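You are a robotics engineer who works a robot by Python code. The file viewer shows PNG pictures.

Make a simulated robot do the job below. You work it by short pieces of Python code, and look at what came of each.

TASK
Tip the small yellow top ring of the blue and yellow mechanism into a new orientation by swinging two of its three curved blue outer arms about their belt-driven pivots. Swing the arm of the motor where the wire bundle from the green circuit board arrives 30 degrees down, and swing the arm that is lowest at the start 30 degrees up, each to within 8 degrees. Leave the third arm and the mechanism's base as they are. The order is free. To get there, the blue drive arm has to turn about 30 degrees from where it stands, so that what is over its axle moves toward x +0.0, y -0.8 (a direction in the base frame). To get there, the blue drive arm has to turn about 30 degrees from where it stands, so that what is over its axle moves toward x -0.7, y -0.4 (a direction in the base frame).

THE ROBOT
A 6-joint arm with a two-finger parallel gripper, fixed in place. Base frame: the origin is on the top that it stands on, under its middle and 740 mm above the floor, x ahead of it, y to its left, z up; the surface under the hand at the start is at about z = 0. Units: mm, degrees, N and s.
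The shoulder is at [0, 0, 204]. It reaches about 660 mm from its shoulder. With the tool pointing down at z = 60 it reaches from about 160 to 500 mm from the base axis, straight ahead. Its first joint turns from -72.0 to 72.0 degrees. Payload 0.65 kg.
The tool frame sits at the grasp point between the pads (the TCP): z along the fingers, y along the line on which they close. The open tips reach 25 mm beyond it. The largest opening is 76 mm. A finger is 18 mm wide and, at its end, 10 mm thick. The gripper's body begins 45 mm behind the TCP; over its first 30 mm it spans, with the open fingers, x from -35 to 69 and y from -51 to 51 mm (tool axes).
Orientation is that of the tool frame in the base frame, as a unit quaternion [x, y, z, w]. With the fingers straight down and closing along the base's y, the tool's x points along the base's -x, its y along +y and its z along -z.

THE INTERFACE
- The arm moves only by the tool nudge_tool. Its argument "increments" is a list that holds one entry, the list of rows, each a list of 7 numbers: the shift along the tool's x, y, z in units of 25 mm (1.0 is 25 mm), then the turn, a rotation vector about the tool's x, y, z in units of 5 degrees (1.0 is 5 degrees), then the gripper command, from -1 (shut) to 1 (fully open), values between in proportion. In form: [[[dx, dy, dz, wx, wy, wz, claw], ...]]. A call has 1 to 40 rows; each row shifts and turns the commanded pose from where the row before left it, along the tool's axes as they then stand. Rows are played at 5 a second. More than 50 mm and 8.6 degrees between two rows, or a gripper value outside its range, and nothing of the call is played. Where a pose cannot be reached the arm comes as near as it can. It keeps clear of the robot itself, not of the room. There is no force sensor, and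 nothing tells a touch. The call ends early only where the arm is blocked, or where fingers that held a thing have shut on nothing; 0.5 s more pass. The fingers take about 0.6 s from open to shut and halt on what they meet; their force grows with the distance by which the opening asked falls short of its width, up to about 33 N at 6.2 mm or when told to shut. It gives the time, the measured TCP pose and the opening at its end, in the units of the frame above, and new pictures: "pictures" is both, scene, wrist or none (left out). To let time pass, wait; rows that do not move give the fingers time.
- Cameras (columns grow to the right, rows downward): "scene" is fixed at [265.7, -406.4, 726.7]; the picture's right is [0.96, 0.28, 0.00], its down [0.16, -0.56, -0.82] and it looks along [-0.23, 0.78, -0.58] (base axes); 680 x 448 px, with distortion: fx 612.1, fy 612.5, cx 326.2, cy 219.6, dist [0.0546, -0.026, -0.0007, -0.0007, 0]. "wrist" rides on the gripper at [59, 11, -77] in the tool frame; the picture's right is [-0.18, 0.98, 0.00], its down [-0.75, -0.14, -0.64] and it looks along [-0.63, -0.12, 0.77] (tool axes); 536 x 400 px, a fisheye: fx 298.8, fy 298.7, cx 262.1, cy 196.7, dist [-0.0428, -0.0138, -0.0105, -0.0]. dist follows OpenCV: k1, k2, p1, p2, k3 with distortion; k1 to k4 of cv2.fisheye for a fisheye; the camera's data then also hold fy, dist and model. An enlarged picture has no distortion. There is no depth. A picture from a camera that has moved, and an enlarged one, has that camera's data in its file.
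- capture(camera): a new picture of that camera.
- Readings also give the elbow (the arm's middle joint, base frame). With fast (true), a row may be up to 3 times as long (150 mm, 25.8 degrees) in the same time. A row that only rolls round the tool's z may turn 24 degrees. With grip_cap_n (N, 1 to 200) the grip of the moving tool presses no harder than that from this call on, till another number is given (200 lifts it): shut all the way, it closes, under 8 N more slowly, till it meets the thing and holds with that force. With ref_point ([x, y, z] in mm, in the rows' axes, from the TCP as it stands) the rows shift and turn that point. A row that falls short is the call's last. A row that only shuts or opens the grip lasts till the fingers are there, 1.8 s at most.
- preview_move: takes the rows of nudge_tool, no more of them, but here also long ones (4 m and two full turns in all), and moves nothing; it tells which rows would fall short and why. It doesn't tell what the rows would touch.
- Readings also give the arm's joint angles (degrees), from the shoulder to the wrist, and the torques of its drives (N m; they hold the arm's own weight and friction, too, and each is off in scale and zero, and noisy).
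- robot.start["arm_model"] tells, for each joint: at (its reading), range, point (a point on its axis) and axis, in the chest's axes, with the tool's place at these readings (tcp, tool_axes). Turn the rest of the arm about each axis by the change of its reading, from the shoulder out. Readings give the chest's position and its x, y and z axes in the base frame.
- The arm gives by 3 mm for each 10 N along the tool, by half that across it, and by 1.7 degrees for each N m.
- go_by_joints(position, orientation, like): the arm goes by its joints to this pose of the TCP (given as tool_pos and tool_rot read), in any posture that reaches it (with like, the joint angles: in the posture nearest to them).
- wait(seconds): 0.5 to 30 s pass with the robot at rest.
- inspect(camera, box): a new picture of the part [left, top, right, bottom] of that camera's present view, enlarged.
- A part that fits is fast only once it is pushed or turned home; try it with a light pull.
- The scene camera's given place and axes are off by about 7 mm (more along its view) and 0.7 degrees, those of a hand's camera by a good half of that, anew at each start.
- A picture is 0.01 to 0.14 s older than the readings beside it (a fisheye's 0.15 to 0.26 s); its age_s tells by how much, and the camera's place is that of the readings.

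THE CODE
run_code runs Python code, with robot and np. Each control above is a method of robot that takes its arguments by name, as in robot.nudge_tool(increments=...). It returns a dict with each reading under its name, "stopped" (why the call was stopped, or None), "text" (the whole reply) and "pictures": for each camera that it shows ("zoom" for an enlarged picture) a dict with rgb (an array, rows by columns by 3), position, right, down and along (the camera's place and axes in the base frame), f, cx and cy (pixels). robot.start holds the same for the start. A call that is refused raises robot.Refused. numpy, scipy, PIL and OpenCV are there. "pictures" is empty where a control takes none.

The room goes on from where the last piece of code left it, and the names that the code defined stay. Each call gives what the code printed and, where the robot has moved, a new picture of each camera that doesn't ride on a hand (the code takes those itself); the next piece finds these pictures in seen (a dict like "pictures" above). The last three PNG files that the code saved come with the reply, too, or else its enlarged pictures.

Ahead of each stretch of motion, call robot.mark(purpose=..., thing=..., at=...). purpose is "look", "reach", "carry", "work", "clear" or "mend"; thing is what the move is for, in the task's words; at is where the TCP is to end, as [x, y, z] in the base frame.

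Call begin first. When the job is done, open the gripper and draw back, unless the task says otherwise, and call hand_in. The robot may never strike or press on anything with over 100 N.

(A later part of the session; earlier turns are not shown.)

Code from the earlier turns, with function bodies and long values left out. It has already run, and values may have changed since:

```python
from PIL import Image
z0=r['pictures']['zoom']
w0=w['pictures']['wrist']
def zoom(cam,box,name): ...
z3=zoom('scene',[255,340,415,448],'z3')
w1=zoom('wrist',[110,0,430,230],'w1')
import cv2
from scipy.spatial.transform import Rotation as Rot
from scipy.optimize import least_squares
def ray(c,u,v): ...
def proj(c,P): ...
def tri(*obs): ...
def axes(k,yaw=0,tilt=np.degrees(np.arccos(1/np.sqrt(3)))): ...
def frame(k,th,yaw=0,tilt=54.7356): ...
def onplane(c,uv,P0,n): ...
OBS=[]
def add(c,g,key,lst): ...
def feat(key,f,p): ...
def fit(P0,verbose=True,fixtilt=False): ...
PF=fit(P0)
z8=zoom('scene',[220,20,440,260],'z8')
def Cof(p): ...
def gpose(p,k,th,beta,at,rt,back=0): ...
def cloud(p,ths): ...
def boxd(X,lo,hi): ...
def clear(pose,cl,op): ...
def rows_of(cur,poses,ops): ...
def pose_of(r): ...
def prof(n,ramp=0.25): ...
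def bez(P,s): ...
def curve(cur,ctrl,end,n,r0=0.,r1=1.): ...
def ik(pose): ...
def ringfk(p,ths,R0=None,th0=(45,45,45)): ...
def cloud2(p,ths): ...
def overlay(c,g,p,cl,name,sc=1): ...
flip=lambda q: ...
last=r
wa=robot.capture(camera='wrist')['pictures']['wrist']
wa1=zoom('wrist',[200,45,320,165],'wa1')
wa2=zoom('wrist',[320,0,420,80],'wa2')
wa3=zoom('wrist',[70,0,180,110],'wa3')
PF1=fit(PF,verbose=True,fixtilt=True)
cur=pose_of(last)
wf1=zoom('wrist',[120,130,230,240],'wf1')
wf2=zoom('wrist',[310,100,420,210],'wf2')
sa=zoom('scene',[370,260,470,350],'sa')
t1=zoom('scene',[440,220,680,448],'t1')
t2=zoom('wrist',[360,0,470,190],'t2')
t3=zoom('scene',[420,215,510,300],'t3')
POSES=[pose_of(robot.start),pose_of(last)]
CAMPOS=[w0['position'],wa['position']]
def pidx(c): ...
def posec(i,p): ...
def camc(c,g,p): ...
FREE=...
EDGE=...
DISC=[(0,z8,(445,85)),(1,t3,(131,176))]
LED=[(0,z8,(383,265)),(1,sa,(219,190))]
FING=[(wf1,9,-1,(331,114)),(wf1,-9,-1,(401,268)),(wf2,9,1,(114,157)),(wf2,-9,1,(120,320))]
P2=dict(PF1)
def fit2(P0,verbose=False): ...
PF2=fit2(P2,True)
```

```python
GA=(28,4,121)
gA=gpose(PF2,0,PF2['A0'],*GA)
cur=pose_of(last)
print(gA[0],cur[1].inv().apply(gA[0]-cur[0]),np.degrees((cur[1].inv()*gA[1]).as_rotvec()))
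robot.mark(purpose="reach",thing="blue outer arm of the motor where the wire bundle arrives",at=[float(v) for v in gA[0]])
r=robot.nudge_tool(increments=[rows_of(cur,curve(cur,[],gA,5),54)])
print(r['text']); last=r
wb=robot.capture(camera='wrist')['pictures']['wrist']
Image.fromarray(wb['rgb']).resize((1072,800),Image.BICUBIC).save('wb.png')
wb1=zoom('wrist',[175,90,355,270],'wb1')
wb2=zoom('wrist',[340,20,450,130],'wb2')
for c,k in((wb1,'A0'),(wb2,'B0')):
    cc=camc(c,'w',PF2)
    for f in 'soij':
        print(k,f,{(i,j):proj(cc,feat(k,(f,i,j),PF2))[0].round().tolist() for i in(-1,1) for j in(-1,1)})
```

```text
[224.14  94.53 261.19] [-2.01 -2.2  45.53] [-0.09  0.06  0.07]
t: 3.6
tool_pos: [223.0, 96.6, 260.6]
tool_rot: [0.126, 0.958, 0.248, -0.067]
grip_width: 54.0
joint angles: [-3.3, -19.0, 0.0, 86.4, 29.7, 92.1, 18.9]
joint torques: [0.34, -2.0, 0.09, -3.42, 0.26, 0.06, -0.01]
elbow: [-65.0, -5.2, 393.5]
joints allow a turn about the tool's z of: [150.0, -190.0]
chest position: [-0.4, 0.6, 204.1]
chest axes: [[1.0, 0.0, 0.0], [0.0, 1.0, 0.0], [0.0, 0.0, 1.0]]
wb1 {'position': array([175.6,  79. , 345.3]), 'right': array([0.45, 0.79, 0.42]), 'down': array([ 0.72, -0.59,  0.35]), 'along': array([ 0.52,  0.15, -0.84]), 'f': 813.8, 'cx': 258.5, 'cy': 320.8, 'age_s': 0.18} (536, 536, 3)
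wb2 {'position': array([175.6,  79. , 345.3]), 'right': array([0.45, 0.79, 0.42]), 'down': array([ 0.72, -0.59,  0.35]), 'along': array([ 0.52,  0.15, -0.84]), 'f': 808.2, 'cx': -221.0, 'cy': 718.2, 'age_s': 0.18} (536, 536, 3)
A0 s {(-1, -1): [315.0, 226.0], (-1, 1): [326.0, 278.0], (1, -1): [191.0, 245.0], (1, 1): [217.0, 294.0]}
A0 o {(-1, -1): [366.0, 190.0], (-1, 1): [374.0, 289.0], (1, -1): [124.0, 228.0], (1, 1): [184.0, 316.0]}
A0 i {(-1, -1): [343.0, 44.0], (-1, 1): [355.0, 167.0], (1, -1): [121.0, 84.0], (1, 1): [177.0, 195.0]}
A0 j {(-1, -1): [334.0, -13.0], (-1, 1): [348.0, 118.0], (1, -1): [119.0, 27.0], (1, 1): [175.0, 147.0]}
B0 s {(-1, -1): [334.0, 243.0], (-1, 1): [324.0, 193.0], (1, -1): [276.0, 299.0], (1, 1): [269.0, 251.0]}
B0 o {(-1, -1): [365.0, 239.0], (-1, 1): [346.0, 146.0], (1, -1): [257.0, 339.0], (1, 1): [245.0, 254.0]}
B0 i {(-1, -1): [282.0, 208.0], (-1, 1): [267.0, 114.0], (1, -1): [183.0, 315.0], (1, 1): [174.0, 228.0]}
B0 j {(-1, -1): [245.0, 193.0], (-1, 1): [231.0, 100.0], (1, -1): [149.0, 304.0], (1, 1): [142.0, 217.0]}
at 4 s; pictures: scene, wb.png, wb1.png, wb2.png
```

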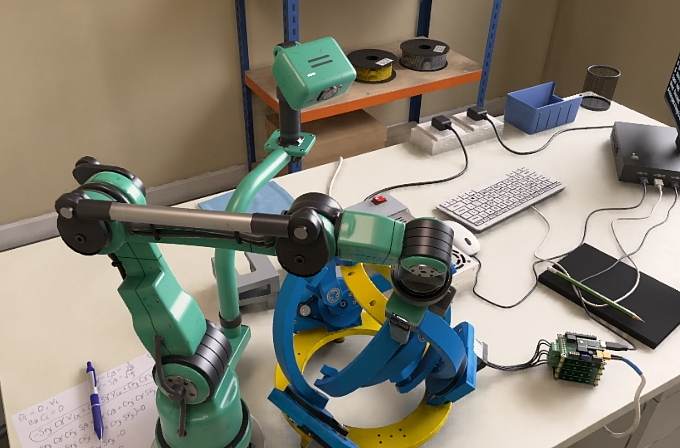

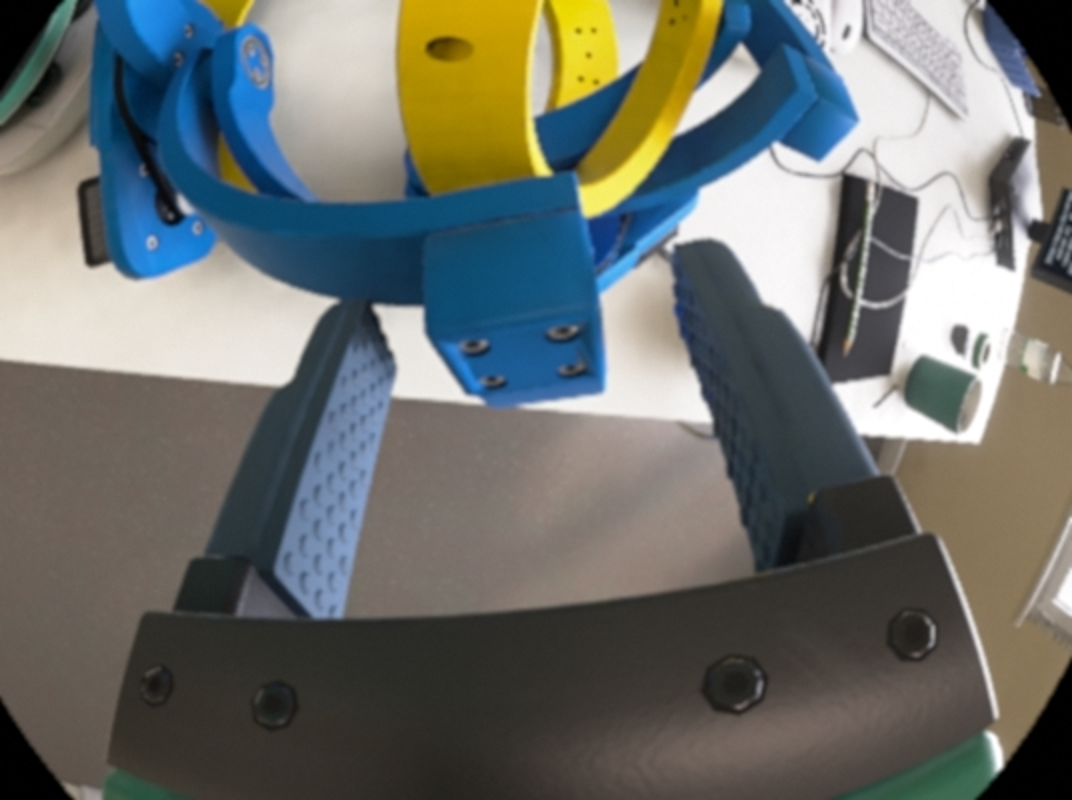

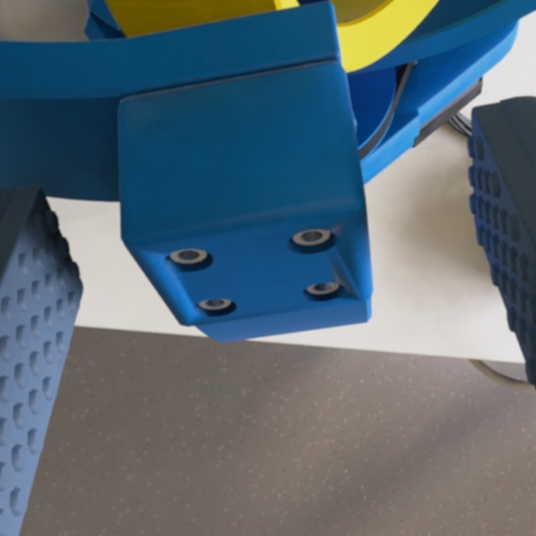

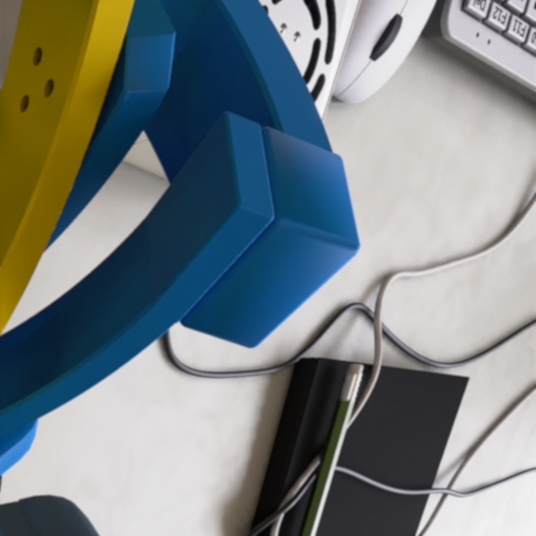

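```python
add(wb1,'w','A0',[(('s',-1,-1),(311,237)),(('s',-1,1),(323,289)),(('s',1,-1),(188,256)),(('s',1,1),(215,304)),
 (('o',-1,-1),(364,203)),(('o',-1,1),(372,300)),(('o',1,-1),(121,241)),(('o',1,1),(181,326)),(('i',-1,-1),(340,58)),(('i',1,-1),(118,97)),(('j',-1,-1),(331,1))])
add(wb2,'w','B0',[(('o',-1,-1),(360,248)),(('o',-1,1),(341,155)),(('o',1,-1),(254,349)),(('i',-1,-1),(274,217)),(('i',-1,1),(262,125)),(('i',1,-1),(179,323)),(('j',-1,-1),(240,203)),(('j',-1,1),(225,111))])
POSES.append(pose_of(last)); CAMPOS.append(wb['position'])
P3=dict(PF2)
for j in range(6): P3['q2_%d'%j]=0.
FREE['nb'].append((wb2,'w',(469,377)))
PF3=fit2(P3)
cur=pose_of(last)
for pp in(PF2,PF3):
    a,r_,t=frame(0,pp['A0'],pp['yaw'])
    print(Cof(pp),cur[1].inv().apply(feat('A0',('o',0,0),pp)-cur[0]),[np.array([a,r_,t])@(cur[0]+cur[1].apply([x,0,25])-Cof(pp)) for x in(9,0,-9)])
q,Rq,_=posec(2,PF3); print([np.array([a,r_,t])@(q+Rq.apply([x,0,25])-Cof(PF3)) for x in(9,0,-9)])
sb=zoom('scene',[365,290,455,370],'sb')
```

```text
{'cx': (158.2, 1.0), 'cy': (171.21, 0.62), 'cz': (159.4, 1.45), 'yaw': (3.17, 0.24), 'tilt': (54.74, 0.01), 'Ro': (132.1, 0.79), 'Rs': (132.16, 0.79), 'Ri': (111.91, 0.69), 'Rj': (103.11, 0.66), 'hw': (13.64, 0.13), 'ht': (13.72, 0.11), 'hs': (7.48, 0.06), 'a0': (-0.04, 0.25), 'dax': (118.53, 0.99), 'Rd': (83.7, 0.68), 'phd': (89.83, 0.21), 'A0': (34.2, 0.18), 'B0': (69.46, 0.23), 'C0': (23.49, 0.19), 's0': (-0.53, 1.97), 's1': (-0.86, 1.66), 's2': (3.26, 4.58), 's3': (-0.06, 0.12), 's4': (0.53, 0.18), 's5': (-0.16, 0.15), 'w0': (-0.94, 0.35), 'w1': (-3.83, 0.78), 'w2': (6.77, 1.71), 'w3': (-0.07, 0.17), 'w4': (-0.14, 0.14), 'w5': (0.09, 0.19), 'sf': (-0.02, 0.38), 'wf': (0.04, 0.33), 'L': (21.5, 1.61), 'l0': (7.1, 1.05), 'l1': (-39.55, 0.97), 'l2': (-73.49, 1.78),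 'yf': (27.9, 0.5), 'zf': (24.77, 1.25), 'xf': (8.55, 0.27), 'e0': (-265.68, 3.84), 'e1': (101.41, 0.97), 'zt': (-1.02, 1.96), 'q0_0': (0.71, 0.66), 'q0_1': (0.03, 0.46), 'q0_2': (-0.35, 0.52), 'q0_3': (0.11, 0.15), 'q0_4': (-0.28, 0.18), 'q0_5': (0.01, 0.12), 'q1_0': (-0.0, 0.43), 'q1_1': (-0.66, 0.59), 'q1_2': (0.31, 0.45), 'q1_3': (-0.16, 0.13), 'q1_4': (0.02, 0.12), 'q1_5': (0.06, 0.11), 'pen0': (559.97, 2.9), 'pen1': (425.35, 3.2), 'pen2': (20.78, 2.73), 'scr0': (276.94, 2.0), 'scr1': (463.47, 5.39), 'scr2': (48.62, 4.38), 'nb0': (481.9, 3.15), 'nb1': (627.72, 4.92), 'nb2': (14.08, 3.01), 'q2_0': (-0.64, 0.47), 'q2_1': (0.51, 0.56), 'q2_2': (0.08, 0.42), 'q2_3': (0.03, 0.12), 'q2_4': (0.11, 0.16), 'q2_5': (0.01, 0.11)} 30.834389903797934
[157.75 171.42 160.15] [-2.96 -1.14 11.93] [array([ -4.43, 114.69,  -1.08]), array([  3.52, 118.92,  -1.11]), array([ 11.46, 123.15,  -1.14])]
[158.2  171.21 159.4 ] [-3.63 -1.53 12.19] [array([ -5.17, 114.86,  -1.46]), array([  2.77, 119.08,  -1.5 ]), array([ 10.72, 123.31,  -1.53])]
[array([ -5.76, 114.31,  -1.76]), array([  2.19, 118.52,  -1.78]), array([ 10.14, 122.73,  -1.81])]
sb {'position': array([ 265.7, -406.4,  726.7]), 'right': array([0.96, 0.28, 0.  ]), 'down': array([ 0.16, -0.56, -0.82]), 'along': array([-0.23,  0.78, -0.58]), 'f': 3449.3, 'cx': -131.3, 'cy': -395.5, 'age_s': 0.049} (449, 680, 3)
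at 4 s; pictures: sb.png
```

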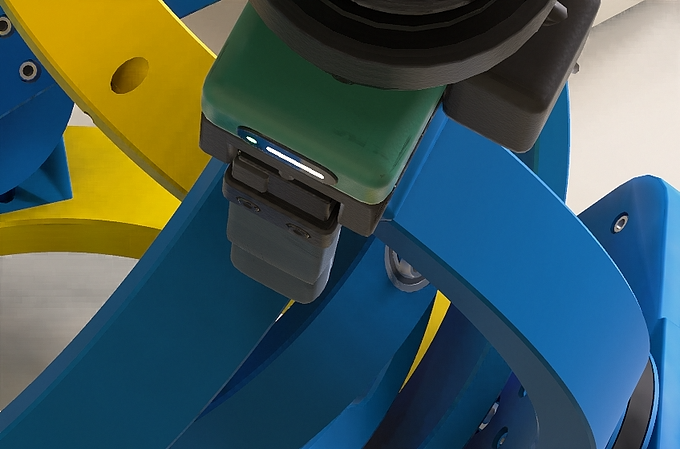

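```python
def swing(cur,p,k,angs):
    a=axes(k,p['yaw'],p['tilt'])[0]; C=Cof(p); out=[]
    for d in angs:
        dR=Rot.from_rotvec(a*np.radians(d)); out.append((C+dR.apply(cur[0]-C),dR*cur[1]))
    return out
a,r_,t=frame(0,PF3['A0'],PF3['yaw'])
g=(cur[0]+1.2*t+0.8*r_,cur[1])
r=robot.nudge_tool(increments=[rows_of(cur,[g,g],0)],grip_cap_n=15)
print(r['text']); last=r
wc1=zoom('wrist',[175,90,355,270],'wc1'); lastc=r
if 23<r['grip_width']<30 and not r['stopped']:
    cur=pose_of(last)
    robot.mark(purpose="work",thing="blue outer arm of the motor where the wire bundle arrives, 30 degrees down",at=[float(v) for v in swing(cur,PF3,0,[30])[0][0]])
    r=robot.nudge_tool(increments=[rows_of(cur,swing(cur,PF3,0,8*prof(5)),0)])
    print(r['text']); last=r
    wd=robot.capture(camera='wrist')['pictures']['wrist']
    Image.fromarray(wd['rgb']).resize((1072,800),Image.BICUBIC).save('wd.png')
    zd=zoom('scene',[250,220,520,448],'zd')
```

```text
t: 5.0
tool_pos: [223.8, 93.3, 262.7]
tool_rot: [0.126, 0.958, 0.248, -0.067]
grip_width: 34.1
joint angles: [-2.8, -19.1, 0.0, 86.3, 29.7, 92.4, 18.5]
joint torques: [-0.71, -2.49, -0.02, -3.36, 0.26, -0.01, 0.05]
elbow: [-66.2, -1.3, 395.5]
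joints allow a turn about the tool's z of: [150.0, -190.0]
chest position: [-0.4, 0.6, 204.1]
chest axes: [[1.0, 0.0, 0.0], [0.0, 1.0, 0.0], [0.0, 0.0, 1.0]]
wc1 {'position': array([174.4,  76.5, 345.3]), 'right': array([0.45, 0.79, 0.42]), 'down': array([ 0.72, -0.59,  0.35]), 'along': array([ 0.52,  0.15, -0.84]), 'f': 813.8, 'cx': 258.5, 'cy': 320.8, 'age_s': 0.168} (536, 536, 3)
at 5 s; pictures: scene, wc1.png
```

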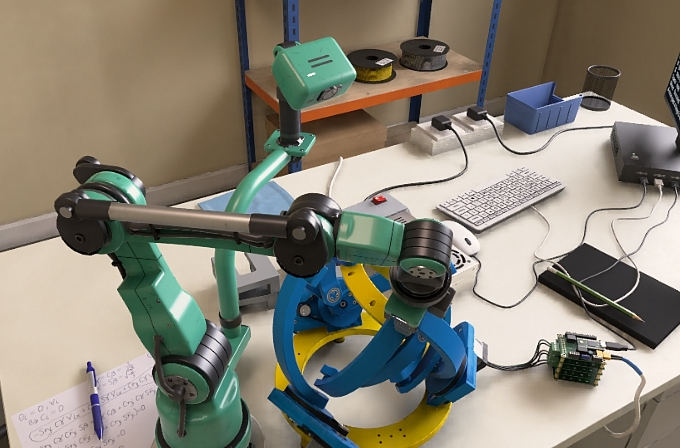

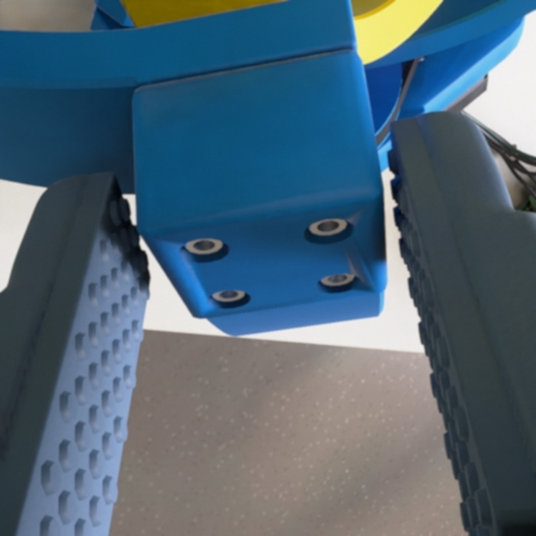

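```python
r=robot.capture(camera='wrist'); print(r['text'])
wc2=zoom('wrist',[175,90,355,270],'wc2')
```

```text
taken
wc2 {'position': array([174.4,  76.5, 345.3]), 'right': array([0.45, 0.79, 0.42]), 'down': array([ 0.72, -0.59,  0.35]), 'along': array([ 0.52,  0.15, -0.84]), 'f': 813.8, 'cx': 258.5, 'cy': 320.8, 'age_s': 0.172} (536, 536, 3)
at 5 s; pictures: wc2.png
```

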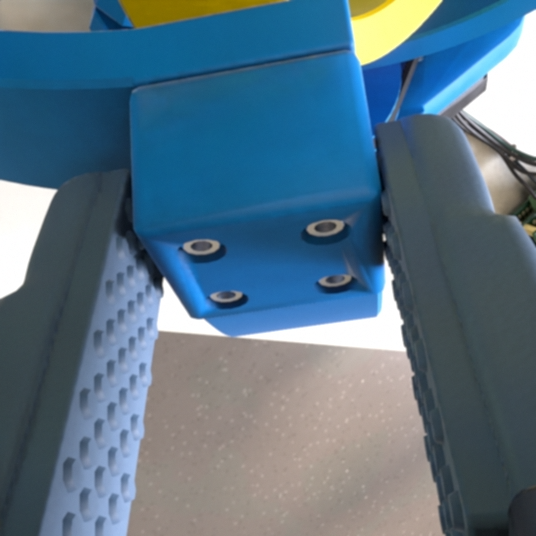

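```python
wc3=zoom('wrist',[175,90,355,270],'wc3')
sc_=zoom('scene',[365,290,455,370],'sc')
```

```text
wc3 {'position': array([174.4,  76.5, 345.3]), 'right': array([0.45, 0.79, 0.42]), 'down': array([ 0.72, -0.59,  0.35]), 'along': array([ 0.52,  0.15, -0.84]), 'f': 813.8, 'cx': 258.5, 'cy': 320.8, 'age_s': 0.172} (536, 536, 3)
sc {'position': array([ 265.7, -406.4,  726.7]), 'right': array([0.96, 0.28, 0.  ]), 'down': array([ 0.16, -0.56, -0.82]), 'along': array([-0.23,  0.78, -0.58]), 'f': 3449.3, 'cx': -131.3, 'cy': -395.5, 'age_s': 0.074} (449, 680, 3)
at 5 s; pictures: wc3.png, sc.png
```

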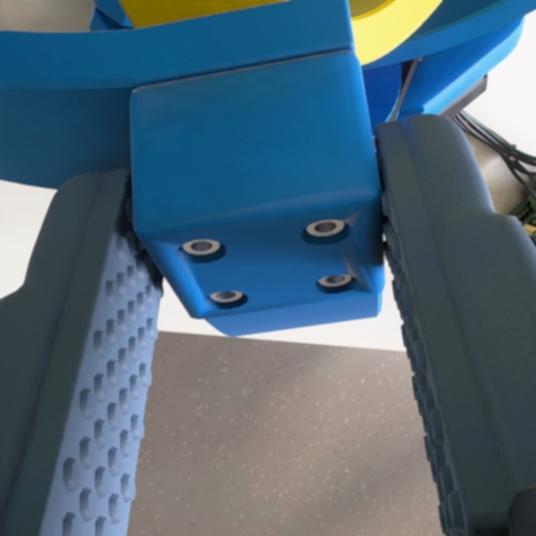

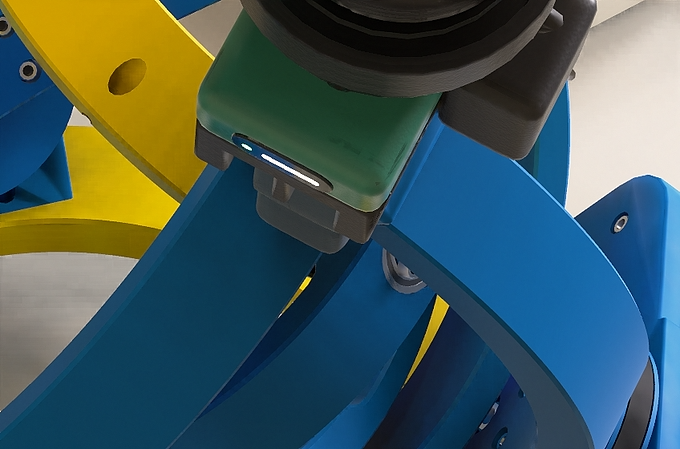

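```python
cur=pose_of(last); curA=cur
robot.mark(purpose="work",thing="blue outer arm of the motor where the wire bundle arrives",at=[float(v) for v in swing(cur,PF3,0,[30])[0][0]])
r=robot.nudge_tool(increments=[rows_of(cur,swing(cur,PF3,0,8*prof(5)),0)])
print(r['text']); last=r; print(swing(cur,PF3,0,[8])[0][0],swing(cur,PF3,0,[8])[0][1].as_quat().round(3).tolist())
wd1=zoom('wrist',[175,90,355,270],'wd1')
zd=zoom('scene',[250,220,520,448],'zd')
zd3=zoom('scene',[255,340,415,448],'zd3')
def shift(c0,c1,u,v,h=22,s=25):
    g=lambda c:cv2.cvtColor(np.ascontiguousarray(c['rgb']),cv2.COLOR_RGB2GRAY).astype(np.float32)
    A=np.pad(g(c0),h+s,mode='edge');B=np.pad(g(c1),h+s,mode='edge');u+=h+s;v+=h+s
    m=cv2.matchTemplate(B[v-h-s:v+h+s+1,u-h-s:u+h+s+1],A[v-h:v+h+1,u-h:u+h+1],cv2.TM_CCOEFF_NORMED)
    _,q,_,l=cv2.minMaxLoc(m); return l[0]-s,l[1]-s,round(q,2)
print([shift(z3,zd3,*uv) for uv in[(575,400),(188,59),(60,240),(312,245)]])
```

```text
t: 6.6
tool_pos: [216.7, 76.9, 252.3]
tool_rot: [0.163, 0.935, 0.307, -0.071]
grip_width: 28.4
joint angles: [5.6, -22.5, 0.0, 91.1, 36.4, 95.2, 16.0]
joint torques: [0.46, -1.65, -0.02, -2.97, -0.28, -0.27, -0.21]
elbow: [-76.2, 6.6, 387.1]
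joints allow a turn about the tool's z of: [150.0, -180.0]
chest position: [-0.4, 0.6, 204.1]
chest axes: [[1.0, 0.0, 0.0], [0.0, 1.0, 0.0], [0.0, 0.0, 1.0]]
[217.47  77.06 252.5 ] [0.161, 0.936, 0.304, -0.067]
wd1 {'position': array([169.3,  55.1, 333.2]), 'right': array([0.52, 0.7 , 0.5 ]), 'down': array([ 0.68, -0.69,  0.26]), 'along': array([ 0.53,  0.2 , -0.83]), 'f': 813.8, 'cx': 258.5, 'cy': 320.8, 'age_s': 0.173} (536, 536, 3)
zd {'position': array([ 265.7, -406.4,  726.7]), 'right': array([0.96, 0.28, 0.  ]), 'down': array([ 0.16, -0.56, -0.82]), 'along': array([-0.23,  0.78, -0.58]), 'f': 1214.5, 'cx': 224.0, 'cy': -0.9, 'age_s': 0.043} (449, 680, 3)
zd3 {'position': array([ 265.7, -406.4,  726.7]), 'right': array([0.96, 0.28, 0.  ]), 'down': array([ 0.16, -0.56, -0.82]), 'along': array([-0.23,  0.78, -0.58]), 'f': 2572.9, 'cx': 302.9, 'cy': -504.5, 'age_s': 0.043} (449, 680, 3)
[(0, 0, 0.99), (0, 0, 1.0), (0, 0, 1.0), (0, 0, 1.0)]
at 7 s; pictures: scene, wd1.png, zd.png, zd3.png
```

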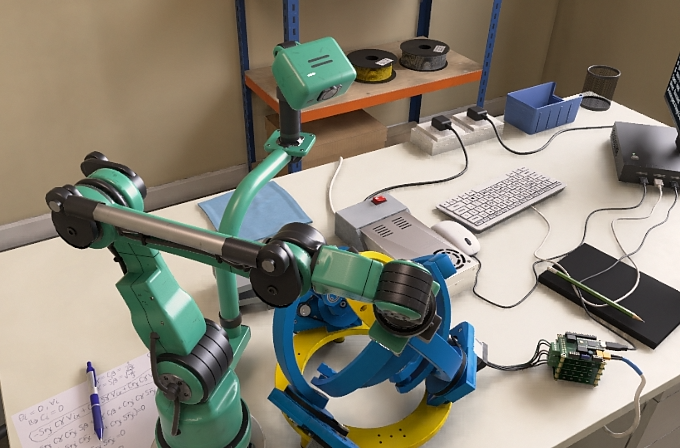

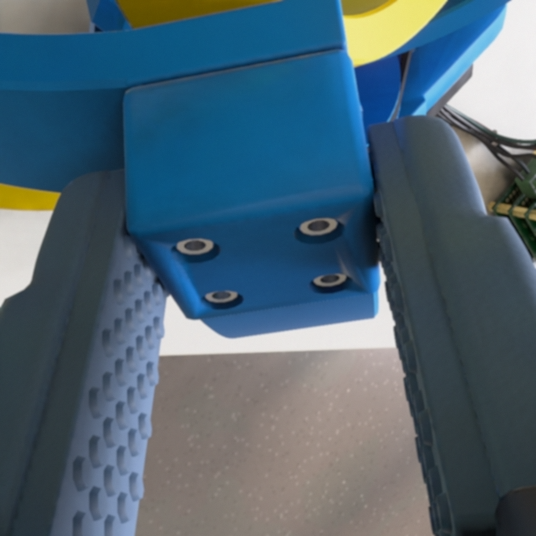

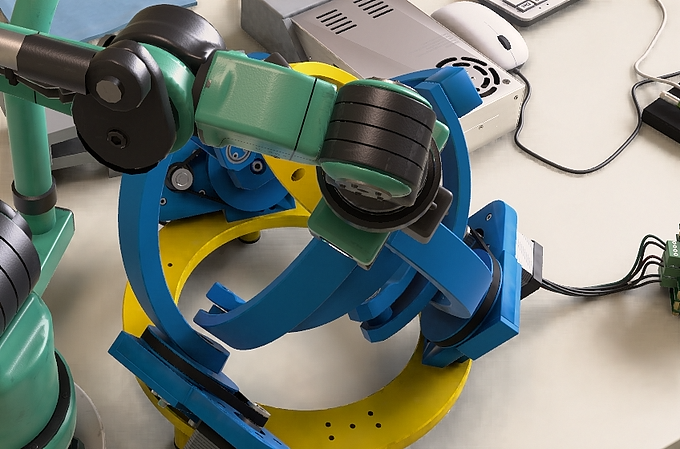

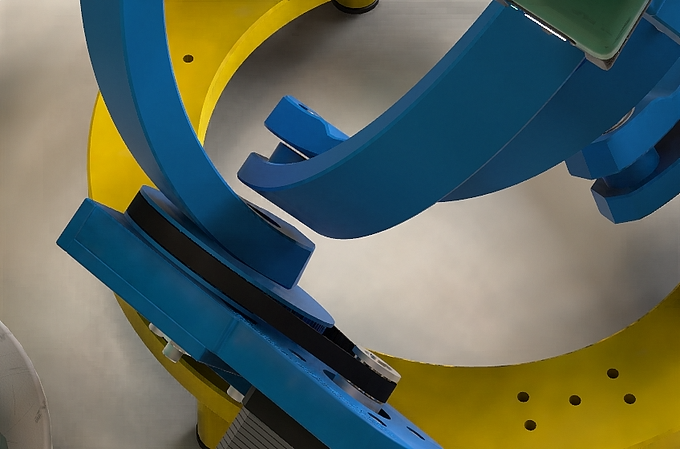

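```python
c8=swing(curA,PF3,0,[8])[0]
ps=swing(curA,PF3,0,8+22*prof(11))
r=robot.nudge_tool(increments=[rows_of(c8,ps,0)])
print(r['text']); last=r; print(ps[-1][0],ps[-1][1].as_quat().round(3).tolist())
we=robot.capture(camera='wrist')['pictures']['wrist']
Image.fromarray(we['rgb']).resize((1072,800),Image.BICUBIC).save('we.png')
we1=zoom('wrist',[175,90,355,270],'we1')
ze=zoom('scene',[250,220,520,448],'ze')
print([shift(z0,ze,*uv,h=14) for uv in[(180,178),(178,85),(460,85),(530,265),(170,265)]])
```

```text
t: 9.1
tool_pos: [193.2, 43.8, 215.8]
tool_rot: [0.255, 0.853, 0.451, -0.069]
grip_width: 28.4
joint angles: [27.2, -27.1, 0.0, 110.1, 52.7, 105.5, 13.8]
joint torques: [1.18, -0.76, -0.11, -2.87, -0.07, -0.66, -0.01]
elbow: [-80.6, 40.0, 380.9]
joints allow a turn about the tool's z of: [150.0, -180.0]
chest position: [-0.4, 0.6, 204.1]
chest axes: [[1.0, 0.0, 0.0], [0.0, 1.0, 0.0], [0.0, 0.0, 1.0]]
[193.79  42.64 216.37] [0.254, 0.854, 0.45, -0.065]
we1 {'position': array([139.8,   8.5, 290.1]), 'right': array([0.65, 0.39, 0.66]), 'down': array([ 0.51, -0.86,  0.01]), 'along': array([ 0.57,  0.33, -0.75]), 'f': 813.8, 'cx': 258.5, 'cy': 320.8, 'age_s': 0.169} (536, 536, 3)
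ze {'position': array([ 265.7, -406.4,  726.7]), 'right': array([0.96, 0.28, 0.  ]), 'down': array([ 0.16, -0.56, -0.82]), 'along': array([-0.23,  0.78, -0.58]), 'f': 1214.5, 'cx': 224.0, 'cy': -0.9, 'age_s': 0.039} (449, 680, 3)
[(0, 0, 0.59), (0, 0, 0.97), (0, 0, 1.0), (0, 0, 1.0), (-25, -3, 0.4)]
at 9 s; pictures: scene, we.png, we1.png, ze.png
```

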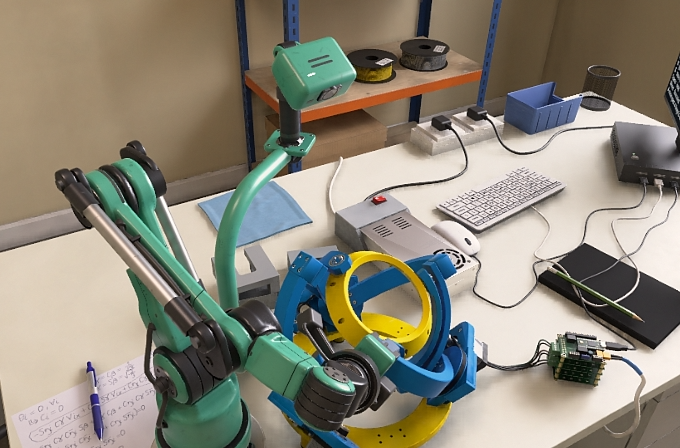

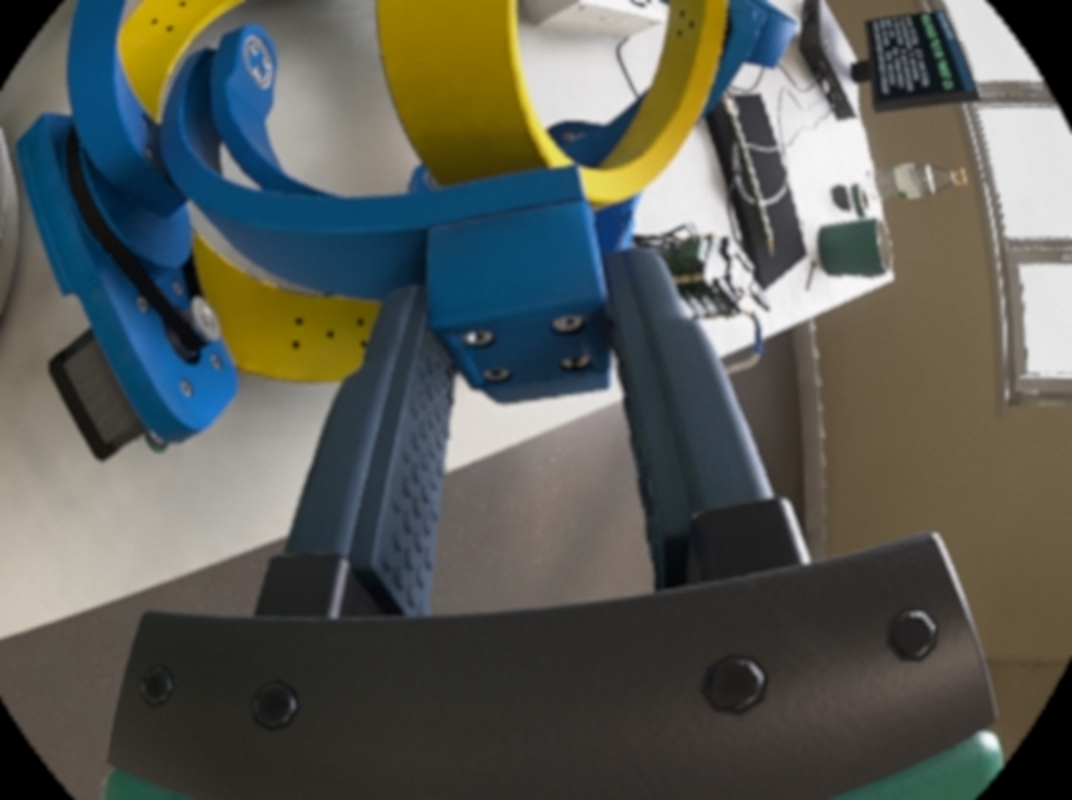

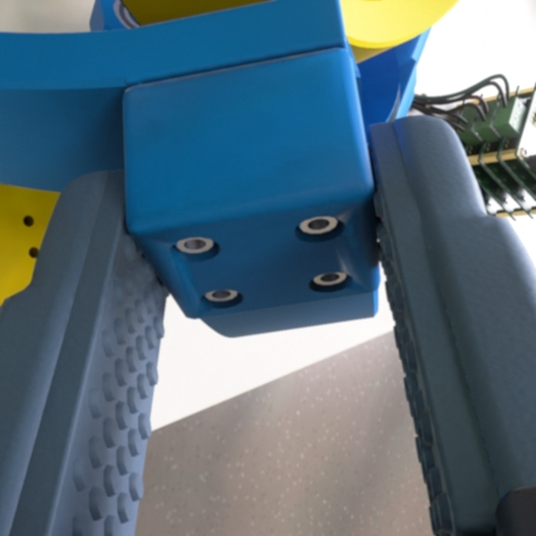

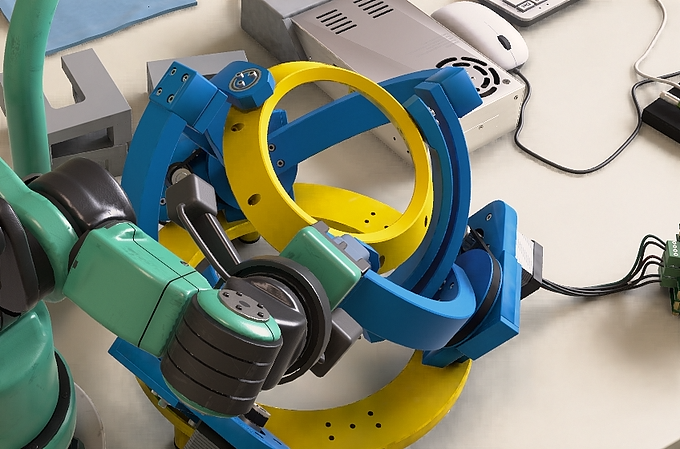

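```python
def angle_fit(obs,k,th0,p):
    def res(x):
        q=dict(p); key='ABC'[k]+'x'; q[key]=x[0]; R=[]
        for c,g,f,uv in obs:
            cc=camc(c,g,q); X=feat(key,f,q); R+=list((proj(cc,X)[0]-uv)/c['f']*np.linalg.norm(X-cc['position']))
        return R
    s=least_squares(res,[th0]); return float(s.x[0]),float(np.sqrt(np.mean(s.fun**2)))
A1,e=angle_fit([(we1,'w',('s',-1,-1),(319,225)),(we1,'w',('s',-1,1),(329,278)),(we1,'w',('s',1,-1),(195,245)),(we1,'w',('s',1,1),(221,295))],0,64,PF3)
print(A1,A1-PF3['A0'],e)
cur=(0.5*(pose_of(last)[0]+ps[-1][0]),ps[-1][1])
GB=(77,12,125)
preB=gpose(PF3,1,PF3['B0'],*GB,back=45); gB=gpose(PF3,1,PF3['B0'],*GB)
path2=curve(cur,[cur[0]-cur[1].apply([0,0,75]),np.array([252,35,320]),preB[0]-preB[1].apply([0,0,55])],preB,18,0.12,0.95)
out=[]
for (q,Rq),s in zip(path2,prof(18)):
    z=Rq.apply([0,0,1]); w=q-166*z; ax=np.cross(z,[w[0],w[1],0]); ax/=np.linalg.norm(ax)
    out.append((q,Rot.from_rotvec(ax*np.radians(5*np.sin(np.pi*s)**2))*Rq))
path2=out
cl=cloud2(PF3,[A1,PF3['B0'],PF3['C0']])
for q in path2: print(q[0],ik(q),clear(q,cl,54))
rows2=rows_of(cur,[cur]+path2,54)
print(np.abs(np.linalg.norm(np.array(rows2)[:,3:6],axis=1)*5).max())
print(robot.preview_move(increments=[rows_of(cur,path2+[gB]+swing(gB,PF3,1,[-10,-20,-30]),54)])['text'])
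overlay(ze,'s',PF3,cl,'o1')
```

```text
64.34934102670334 30.14802550697788 0.18824195630907128
[193.24  41.27 217.55] [ 28. -27. 110.  53. 106.  13.] {'A': (10.4, 56), 'B': (124.6, 192), 'C': (83.1, 79), 'core': (31.0, 96)}
[192.82  36.   221.98] [ 29. -27. 108.  52. 107.  12.] {'A': (12.5, 63), 'B': (131.3, 199), 'C': (85.9, 85), 'core': (37.6, 103)}
[193.27  29.05 229.47] [ 31. -27. 106.  52. 108.  11.] {'A': (10.4, 73), 'B': (141.2, 209), 'C': (91.4, 94), 'core': (47.0, 113)}
[196.04  23.12 239.85] [ 32. -26. 104.  52. 109.   9.] {'A': (14.2, 83), 'B': (151.9, 220), 'C': (100.0, 105), 'core': (56.8, 123)}
[202.46  21.74 252.01] [ 31. -21. 102.  52. 111.   4.] {'A': (22.4, 92), 'B': (160.5, 227), 'C': (112.0, 120), 'core': (64.2, 134)}
[211.74  26.94 262.84] [ 27. -17. 101.  52. 112.   0.] {'A': (25.3, 94), 'B': (164.6, 230), 'C': (123.3, 131), 'core': (66.2, 136)}
[222.94  38.28 271.34] [ 23. -14.  99.  52. 111.  -3.] {'A': (24.3, 91), 'B': (165.1, 229), 'C': (129.8, 139), 'core': (63.0, 133)}
[235.23  55.   277.04] [ 18.  -9.  99.  53. 110.  -7.] {'A': (23.5, 83), 'B': (163.1, 224), 'C': (130.5, 143), 'core': (56.5, 125)}
[247.79  76.14 279.69] [ 12.  -5.  98.  53. 109.  -9.] {'A': (34.0, 73), 'B': (148.2, 216), 'C': (132.1, 142), 'core': (52.7, 114)}
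[259.81 100.59 279.19] [  6.   1.  99.  53. 109. -12.] {'A': (50.9, 62), 'B': (130.4, 200), 'C': (135.3, 141), 'core': (56.5, 101)}
[270.49 127.03 275.67] [ -0.   8.  99.  52. 109. -15.] {'A': (67.3, 57), 'B': (111.4, 180), 'C': (140.6, 141), 'core': (60.5, 88)}
[279.01 153.98 269.4 ] [ -6.  15.  99.  52. 109. -18.] {'A': (82.8, 59), 'B': (91.2, 160), 'C': (147.4, 141), 'core': (56.0, 81)}
[284.57 179.75 260.9 ] [-11.  21.  99.  51. 110. -22.] {'A': (94.2, 66), 'B': (71.0, 140), 'C': (153.7, 141), 'core': (53.8, 81)}
[286.36 201.92 251.12] [-16.  27.  99.  49. 111. -25.] {'A': (99.9, 75), 'B': (51.3, 120), 'C': (158.3, 140), 'core': (44.0, 83)}
[284.74 216.34 242.76] [-19.  31.  99.  48. 112. -29.] {'A': (100.4, 80), 'B': (37.6, 105), 'C': (159.7, 139), 'core': (40.9, 79)}
[281.7  224.22 236.79] [-20.  32.  99.  47. 112. -30.] {'A': (98.6, 80), 'B': (28.9, 96), 'C': (160.0, 136), 'core': (39.5, 73)}
[279.06 227.79 233.3 ] [-21.  32. 100.  48. 112. -30.] {'A': (96.5, 77), 'B': (24.2, 90), 'C': (160.1, 133), 'core': (38.1, 69)}
[278.04 228.77 232.16] [-21.  32. 101.  48. 111. -29.] {'A': (95.7, 77), 'B': (22.7, 88), 'C': (159.9, 132), 'core': (37.4, 67)}
8.123578878543729
every row is in reach
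at 9 s; pictures: scene, o1.png
```

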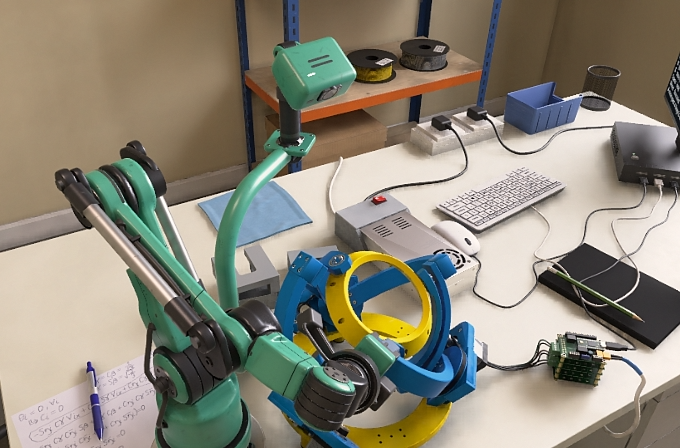

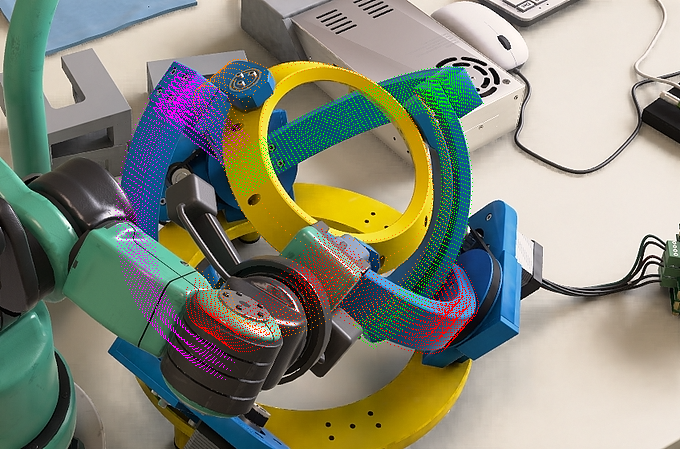

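```python
def links(pose,cl):
    q=np.radians(ik(pose)); u=np.array([np.cos(q[0]),-np.sin(q[0]),0]); Z=np.array([0,0,1.])
    s=Z*204; e=s+200*(u*np.sin(q[1])+Z*np.cos(q[1])); f=e+200*(u*np.sin(q[2])+Z*np.cos(q[2])); w=f+100*u
    P=np.vstack(list(cl.values())); o=[]
    for a_,b_ in((s,e),(e,f),(f,w)):
        d=b_-a_; t_=np.clip((P-a_)@d/(d@d),0,1); o.append(round(float(np.linalg.norm(P-a_-t_[:,None]*d,axis=1).min())))
    return o
print('start',links(pose_of(robot.start),cloud2(PF3,[34.2,69.5,23.5])))
for q in path2[::2]+[gB]: print(ik(q),links(q,cl))
for d in(10,20,30):
    q=swing(gB,PF3,1,[-d])[0]; c_=cloud2(PF3,[A1,PF3['B0']-d,PF3['C0']]); print(d,ik(q),links(q,c_),clear(q,c_,30))
print(clear(gB,cl,54))
```

```text
start [104, 223, 237]
[ 28. -27. 110.  53. 106.  13.] [104, 157, 161]
[ 31. -27. 106.  52. 108.  11.] [104, 166, 174]
[ 31. -21. 102.  52. 111.   4.] [104, 181, 196]
[ 23. -14.  99.  52. 111.  -3.] [104, 188, 193]
[ 12.  -5.  98.  53. 109.  -9.] [104, 181, 181]
[ -0.   8.  99.  52. 109. -15.] [104, 161, 162]
[-11.  21.  99.  51. 110. -22.] [102, 146, 153]
[-19.  31.  99.  48. 112. -29.] [95, 134, 155]
[-21.  32. 100.  48. 112. -30.] [93, 131, 153]
[-26.  30. 110.  49. 108. -26.] [94, 114, 125]
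10 [-28.  24. 107.  47. 105. -35.] [99, 118, 132] {'A': (106.7, 74), 'B': (1.3, 43), 'C': (141.5, 95), 'core': (24.7, 25)}
20 [-30.  17. 103.  46. 102. -44.] [103, 122, 135] {'A': (125.0, 86), 'B': (1.3, 43), 'C': (132.6, 81), 'core': (26.6, 24)}
30 [-31.  10. 100.  44.  99. -53.] [104, 127, 138] {'A': (142.3, 89), 'B': (1.3, 43), 'C': (117.5, 67), 'core': (29.3, 20)}
{'A': (78.0, 60), 'B': (6.6, 43), 'C': (145.1, 108), 'core': (25.4, 25)}
at 9 s; pictures: none, as the robot has not moved
```

```python
robot.mark(purpose="clear",thing="blue outer arm of the motor where the wire bundle arrives",at=[float(v) for v in cur[0]])
r=robot.nudge_tool(increments=[[[0,0,0,0,0,0,54/38-1]]]); print(r['text']); last=r
if r['grip_width']>45:
    robot.mark(purpose="reach",thing="blue outer arm that is lowest at the start",at=[float(v) for v in gB[0]])
    r=robot.nudge_tool(increments=[rows_of(cur,path2,54)]); print(r['text']); last=r; print(preB[0],preB[1].as_quat().round(3).tolist())
    wg=robot.capture(camera='wrist')['pictures']['wrist']
    Image.fromarray(wg['rgb']).resize((1072,800),Image.BICUBIC).save('wg.png')
    wg1=zoom('wrist',[200,50,320,170],'wg1')
    cc=camc(wg1,'w',PF3)
    for f in 'oij':
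        print(f,{(i,j):proj(cc,feat('B0',(f,i,j),PF3))[0].round().tolist() for i in(-1,1) for j in(-1,1)})
    zg=zoom('scene',[250,220,520,448],'zg')
```

```text
t: 9.8
tool_pos: [194.3, 44.5, 214.7]
tool_rot: [0.256, 0.853, 0.45, -0.067]
grip_width: 54.4
joint angles: [27.2, -27.3, 0.0, 110.2, 52.6, 105.3, 13.7]
joint torques: [-0.24, -1.24, 0.27, -3.25, 0.38, 0.09, 0.02]
elbow: [-82.8, 42.6, 381.9]
joints allow a turn about the tool's z of: [150.0, -180.0]
chest position: [-0.4, 0.6, 204.1]
chest axes: [[1.0, 0.0, 0.0], [0.0, 1.0, 0.0], [0.0, 0.0, 1.0]]
t: 13.7
tool_pos: [278.7, 228.2, 232.2]
tool_rot: [-0.448, 0.782, 0.41, -0.14]
grip_width: 54.4
joint angles: [-20.8, 32.1, 0.0, 101.0, 47.9, 111.4, -29.1]
joint torques: [0.23, -6.68, 0.09, -3.06, 0.34, 0.12, 0.05]
elbow: [99.8, 38.7, 370.6]
joints allow a turn about the tool's z of: [200.0, -140.0]
chest position: [-0.4, 0.6, 204.1]
chest axes: [[1.0, 0.0, 0.0], [0.0, 1.0, 0.0], [0.0, 0.0, 1.0]]
[278.04 228.77 232.16] [-0.45, 0.782, 0.409, -0.14]
wg1 {'position': array([285.5, 142.7, 281.1]), 'right': array([-0.47,  0.41,  0.78]), 'down': array([0.88, 0.25, 0.4 ]), 'along': array([-0.03,  0.88, -0.48]), 'f': 1156.3, 'cx': 277.1, 'cy': 639.5, 'age_s': 0.191} (536, 536, 3)
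o {(-1, -1): [419.0, 356.0], (-1, 1): [405.0, 305.0], (1, -1): [172.0, 400.0], (1, 1): [197.0, 343.0]}
i {(-1, -1): [392.0, 157.0], (-1, 1): [382.0, 137.0], (1, -1): [127.0, 210.0], (1, 1): [162.0, 182.0]}
j {(-1, -1): [379.0, 60.0], (-1, 1): [371.0, 57.0], (1, -1): [106.0, 118.0], (1, 1): [145.0, 105.0]}
zg {'position': array([ 265.7, -406.4,  726.7]), 'right': array([0.96, 0.28, 0.  ]), 'down': array([ 0.16, -0.56, -0.82]), 'along': array([-0.23,  0.78, -0.58]), 'f': 1214.5, 'cx': 224.0, 'cy': -0.9, 'age_s': 0.094} (449, 680, 3)
at 14 s; pictures: scene, wg.png, wg1.png, zg.png
```

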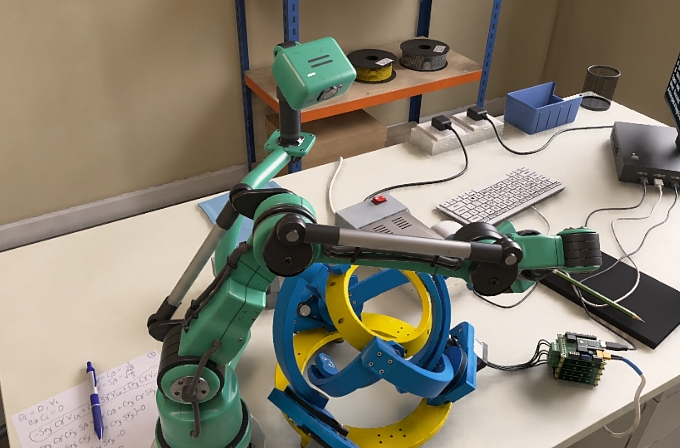

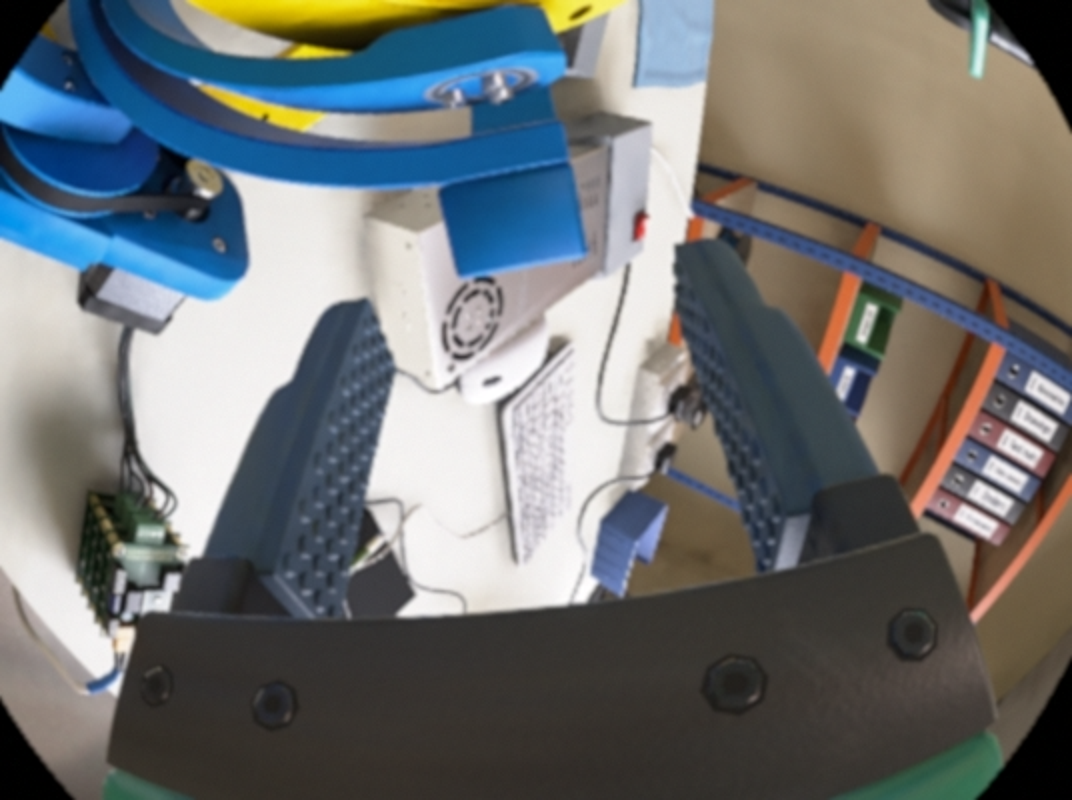

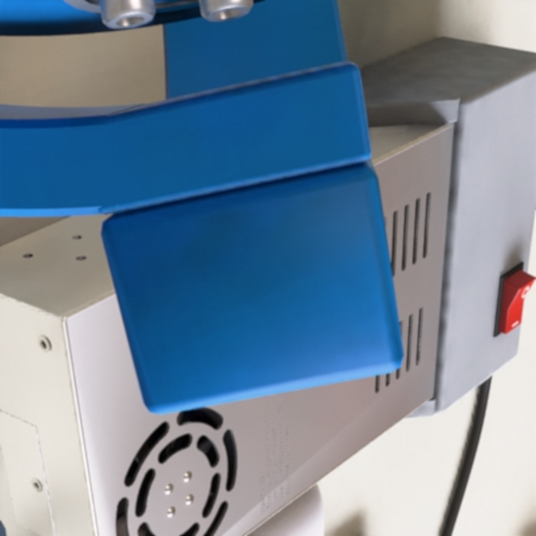

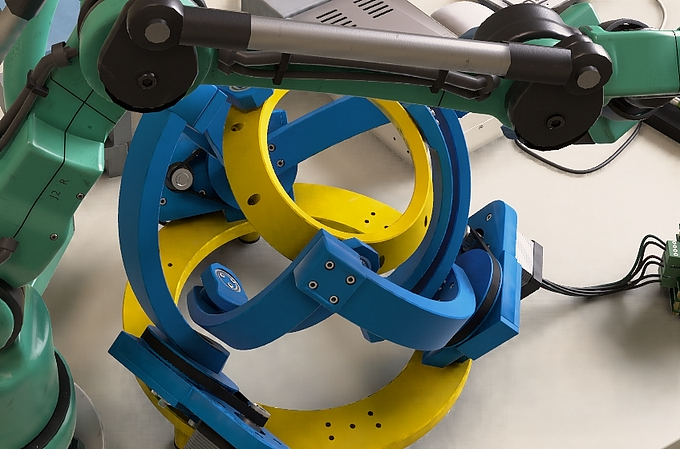

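```python
zg1=zoom('scene',[350,325,420,385],'zg1')
cc=camc(zg1,'s',PF3); q=dict(PF3); q['A1']=A1
print({(i,j):proj(cc,feat('A1',('s',i,j),q))[0].round().tolist() for i in(-1,1) for j in(-1,1)})
add(wg1,'w','B0',[(('o',-1,-1),(403,367)),(('o',1,-1),(149,413)),(('i',-1,-1),(372,161)),(('i',1,-1),(103,216)),(('j',-1,-1),(357,63))])
POSES.append(pose_of(last)); CAMPOS.append(wg['position'])
P4=dict(PF3)
for j in range(6): P4['q3_%d'%j]=0.
add(zg,'s','A1',[(('s',-1,-1),(329,265)),(('s',-1,1),(350,279.5)),(('s',1,-1),(313,285)),(('s',1,1),(334,299.5))]); P4['A1']=A1
PF4=fit2(P4)
cur=pose_of(last)
gB=gpose(PF4,1,PF4['B0'],*GB); q,Rq,_=posec(3,PF4)
print(gB[0],cur[1].inv().apply(gB[0]-cur[0]),Rq.inv().apply(gB[0]-q),np.degrees((cur[1].inv()*gB[1]).as_rotvec()))
```

```text
zg1 {'position': array([ 265.7, -406.4,  726.7]), 'right': array([0.96, 0.28, 0.  ]), 'down': array([ 0.16, -0.56, -0.82]), 'along': array([-0.23,  0.78, -0.58]), 'f': 4607.1, 'cx': -101.7, 'cy': -791.1, 'age_s': 0.094} (449, 680, 3)
{(-1, -1): [297.0, 221.0], (-1, 1): [376.0, 276.0], (1, -1): [233.0, 296.0], (1, 1): [312.0, 351.0]}
{'cx': (159.44, 0.71), 'cy': (171.37, 0.52), 'cz': (157.88, 1.08), 'yaw': (2.96, 0.23), 'tilt': (54.74, 0.01), 'Ro': (132.21, 0.67), 'Rs': (132.23, 0.67), 'Ri': (111.99, 0.59), 'Rj': (103.18, 0.56), 'hw': (13.63, 0.13), 'ht': (13.73, 0.11), 'hs': (7.47, 0.06), 'a0': (-0.08, 0.24), 'dax': (118.21, 0.89), 'Rd': (83.48, 0.6), 'phd': (89.85, 0.21), 'A0': (34.13, 0.17), 'B0': (69.42, 0.21), 'C0': (23.42, 0.18), 's0': (-1.25, 2.01), 's1': (-0.11, 1.49), 's2': (3.95, 4.0), 's3': (-0.09, 0.11), 's4': (0.69, 0.17), 's5': (-0.09, 0.14), 'w0': (-0.85, 0.34), 'w1': (-4.08, 0.71), 'w2': (8.57, 1.0), 'w3': (-0.13, 0.16), 'w4': (-0.19, 0.15), 'w5': (0.24, 0.19), 'sf': (0.0, 0.37), 'wf': (0.01,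 0.32), 'L': (22.54, 1.47), 'l0': (6.34, 0.91), 'l1': (-39.72, 0.95), 'l2': (-72.3, 1.3), 'yf': (27.42, 0.35), 'zf': (24.54, 1.15), 'xf': (8.4, 0.24), 'e0': (-264.41, 3.89), 'e1': (100.71, 0.94), 'zt': (-2.12, 2.26), 'q0_0': (0.92, 0.69), 'q0_1': (0.19, 0.46), 'q0_2': (-0.36, 0.51), 'q0_3': (0.14, 0.16), 'q0_4': (-0.22, 0.17), 'q0_5': (-0.0, 0.12), 'q1_0': (0.17, 0.4), 'q1_1': (-0.96, 0.51), 'q1_2': (0.31, 0.45), 'q1_3': (-0.17, 0.13), 'q1_4': (0.03, 0.12), 'q1_5': (0.04, 0.1), 'pen0': (562.21, 2.49), 'pen1': (424.5, 3.21), 'pen2': (19.28, 2.62), 'scr0': (279.2, 1.66), 'scr1': (463.5, 5.4), 'scr2': (47.07, 4.37), 'nb0': (484.65, 2.74), 'nb1': (626.94, 4.86), 'nb2': (12.71, 2.92), 'q2_0': (-0.4, 0.42), 'q2_1': (0.2, 0.44), 'q2_2': (0.12, 0.41), 'q2_3': (0.02, 0.12), 'q2_4': (0.11, 0.16), 'q2_5': (-0.0, 0.11), 'q3_0': (-0.31, 0.54), 'q3_1': (0.08, 0.48), 'q3_2': (0.01, 0.46), 'q3_3': (0.0, 0.15), 'q3_4': (0.02, 0.15), 'q3_5': (0.0, 0.15), 'A1': (64.05, 0.23)} 35.02323977524749
[253.11 251.68 202.5 ] [-0.42 -1.62 45.66] [-0.53 -1.84 45.44] [ 0.19  0.03 -0.12]
at 14 s; pictures: zg1.png
```

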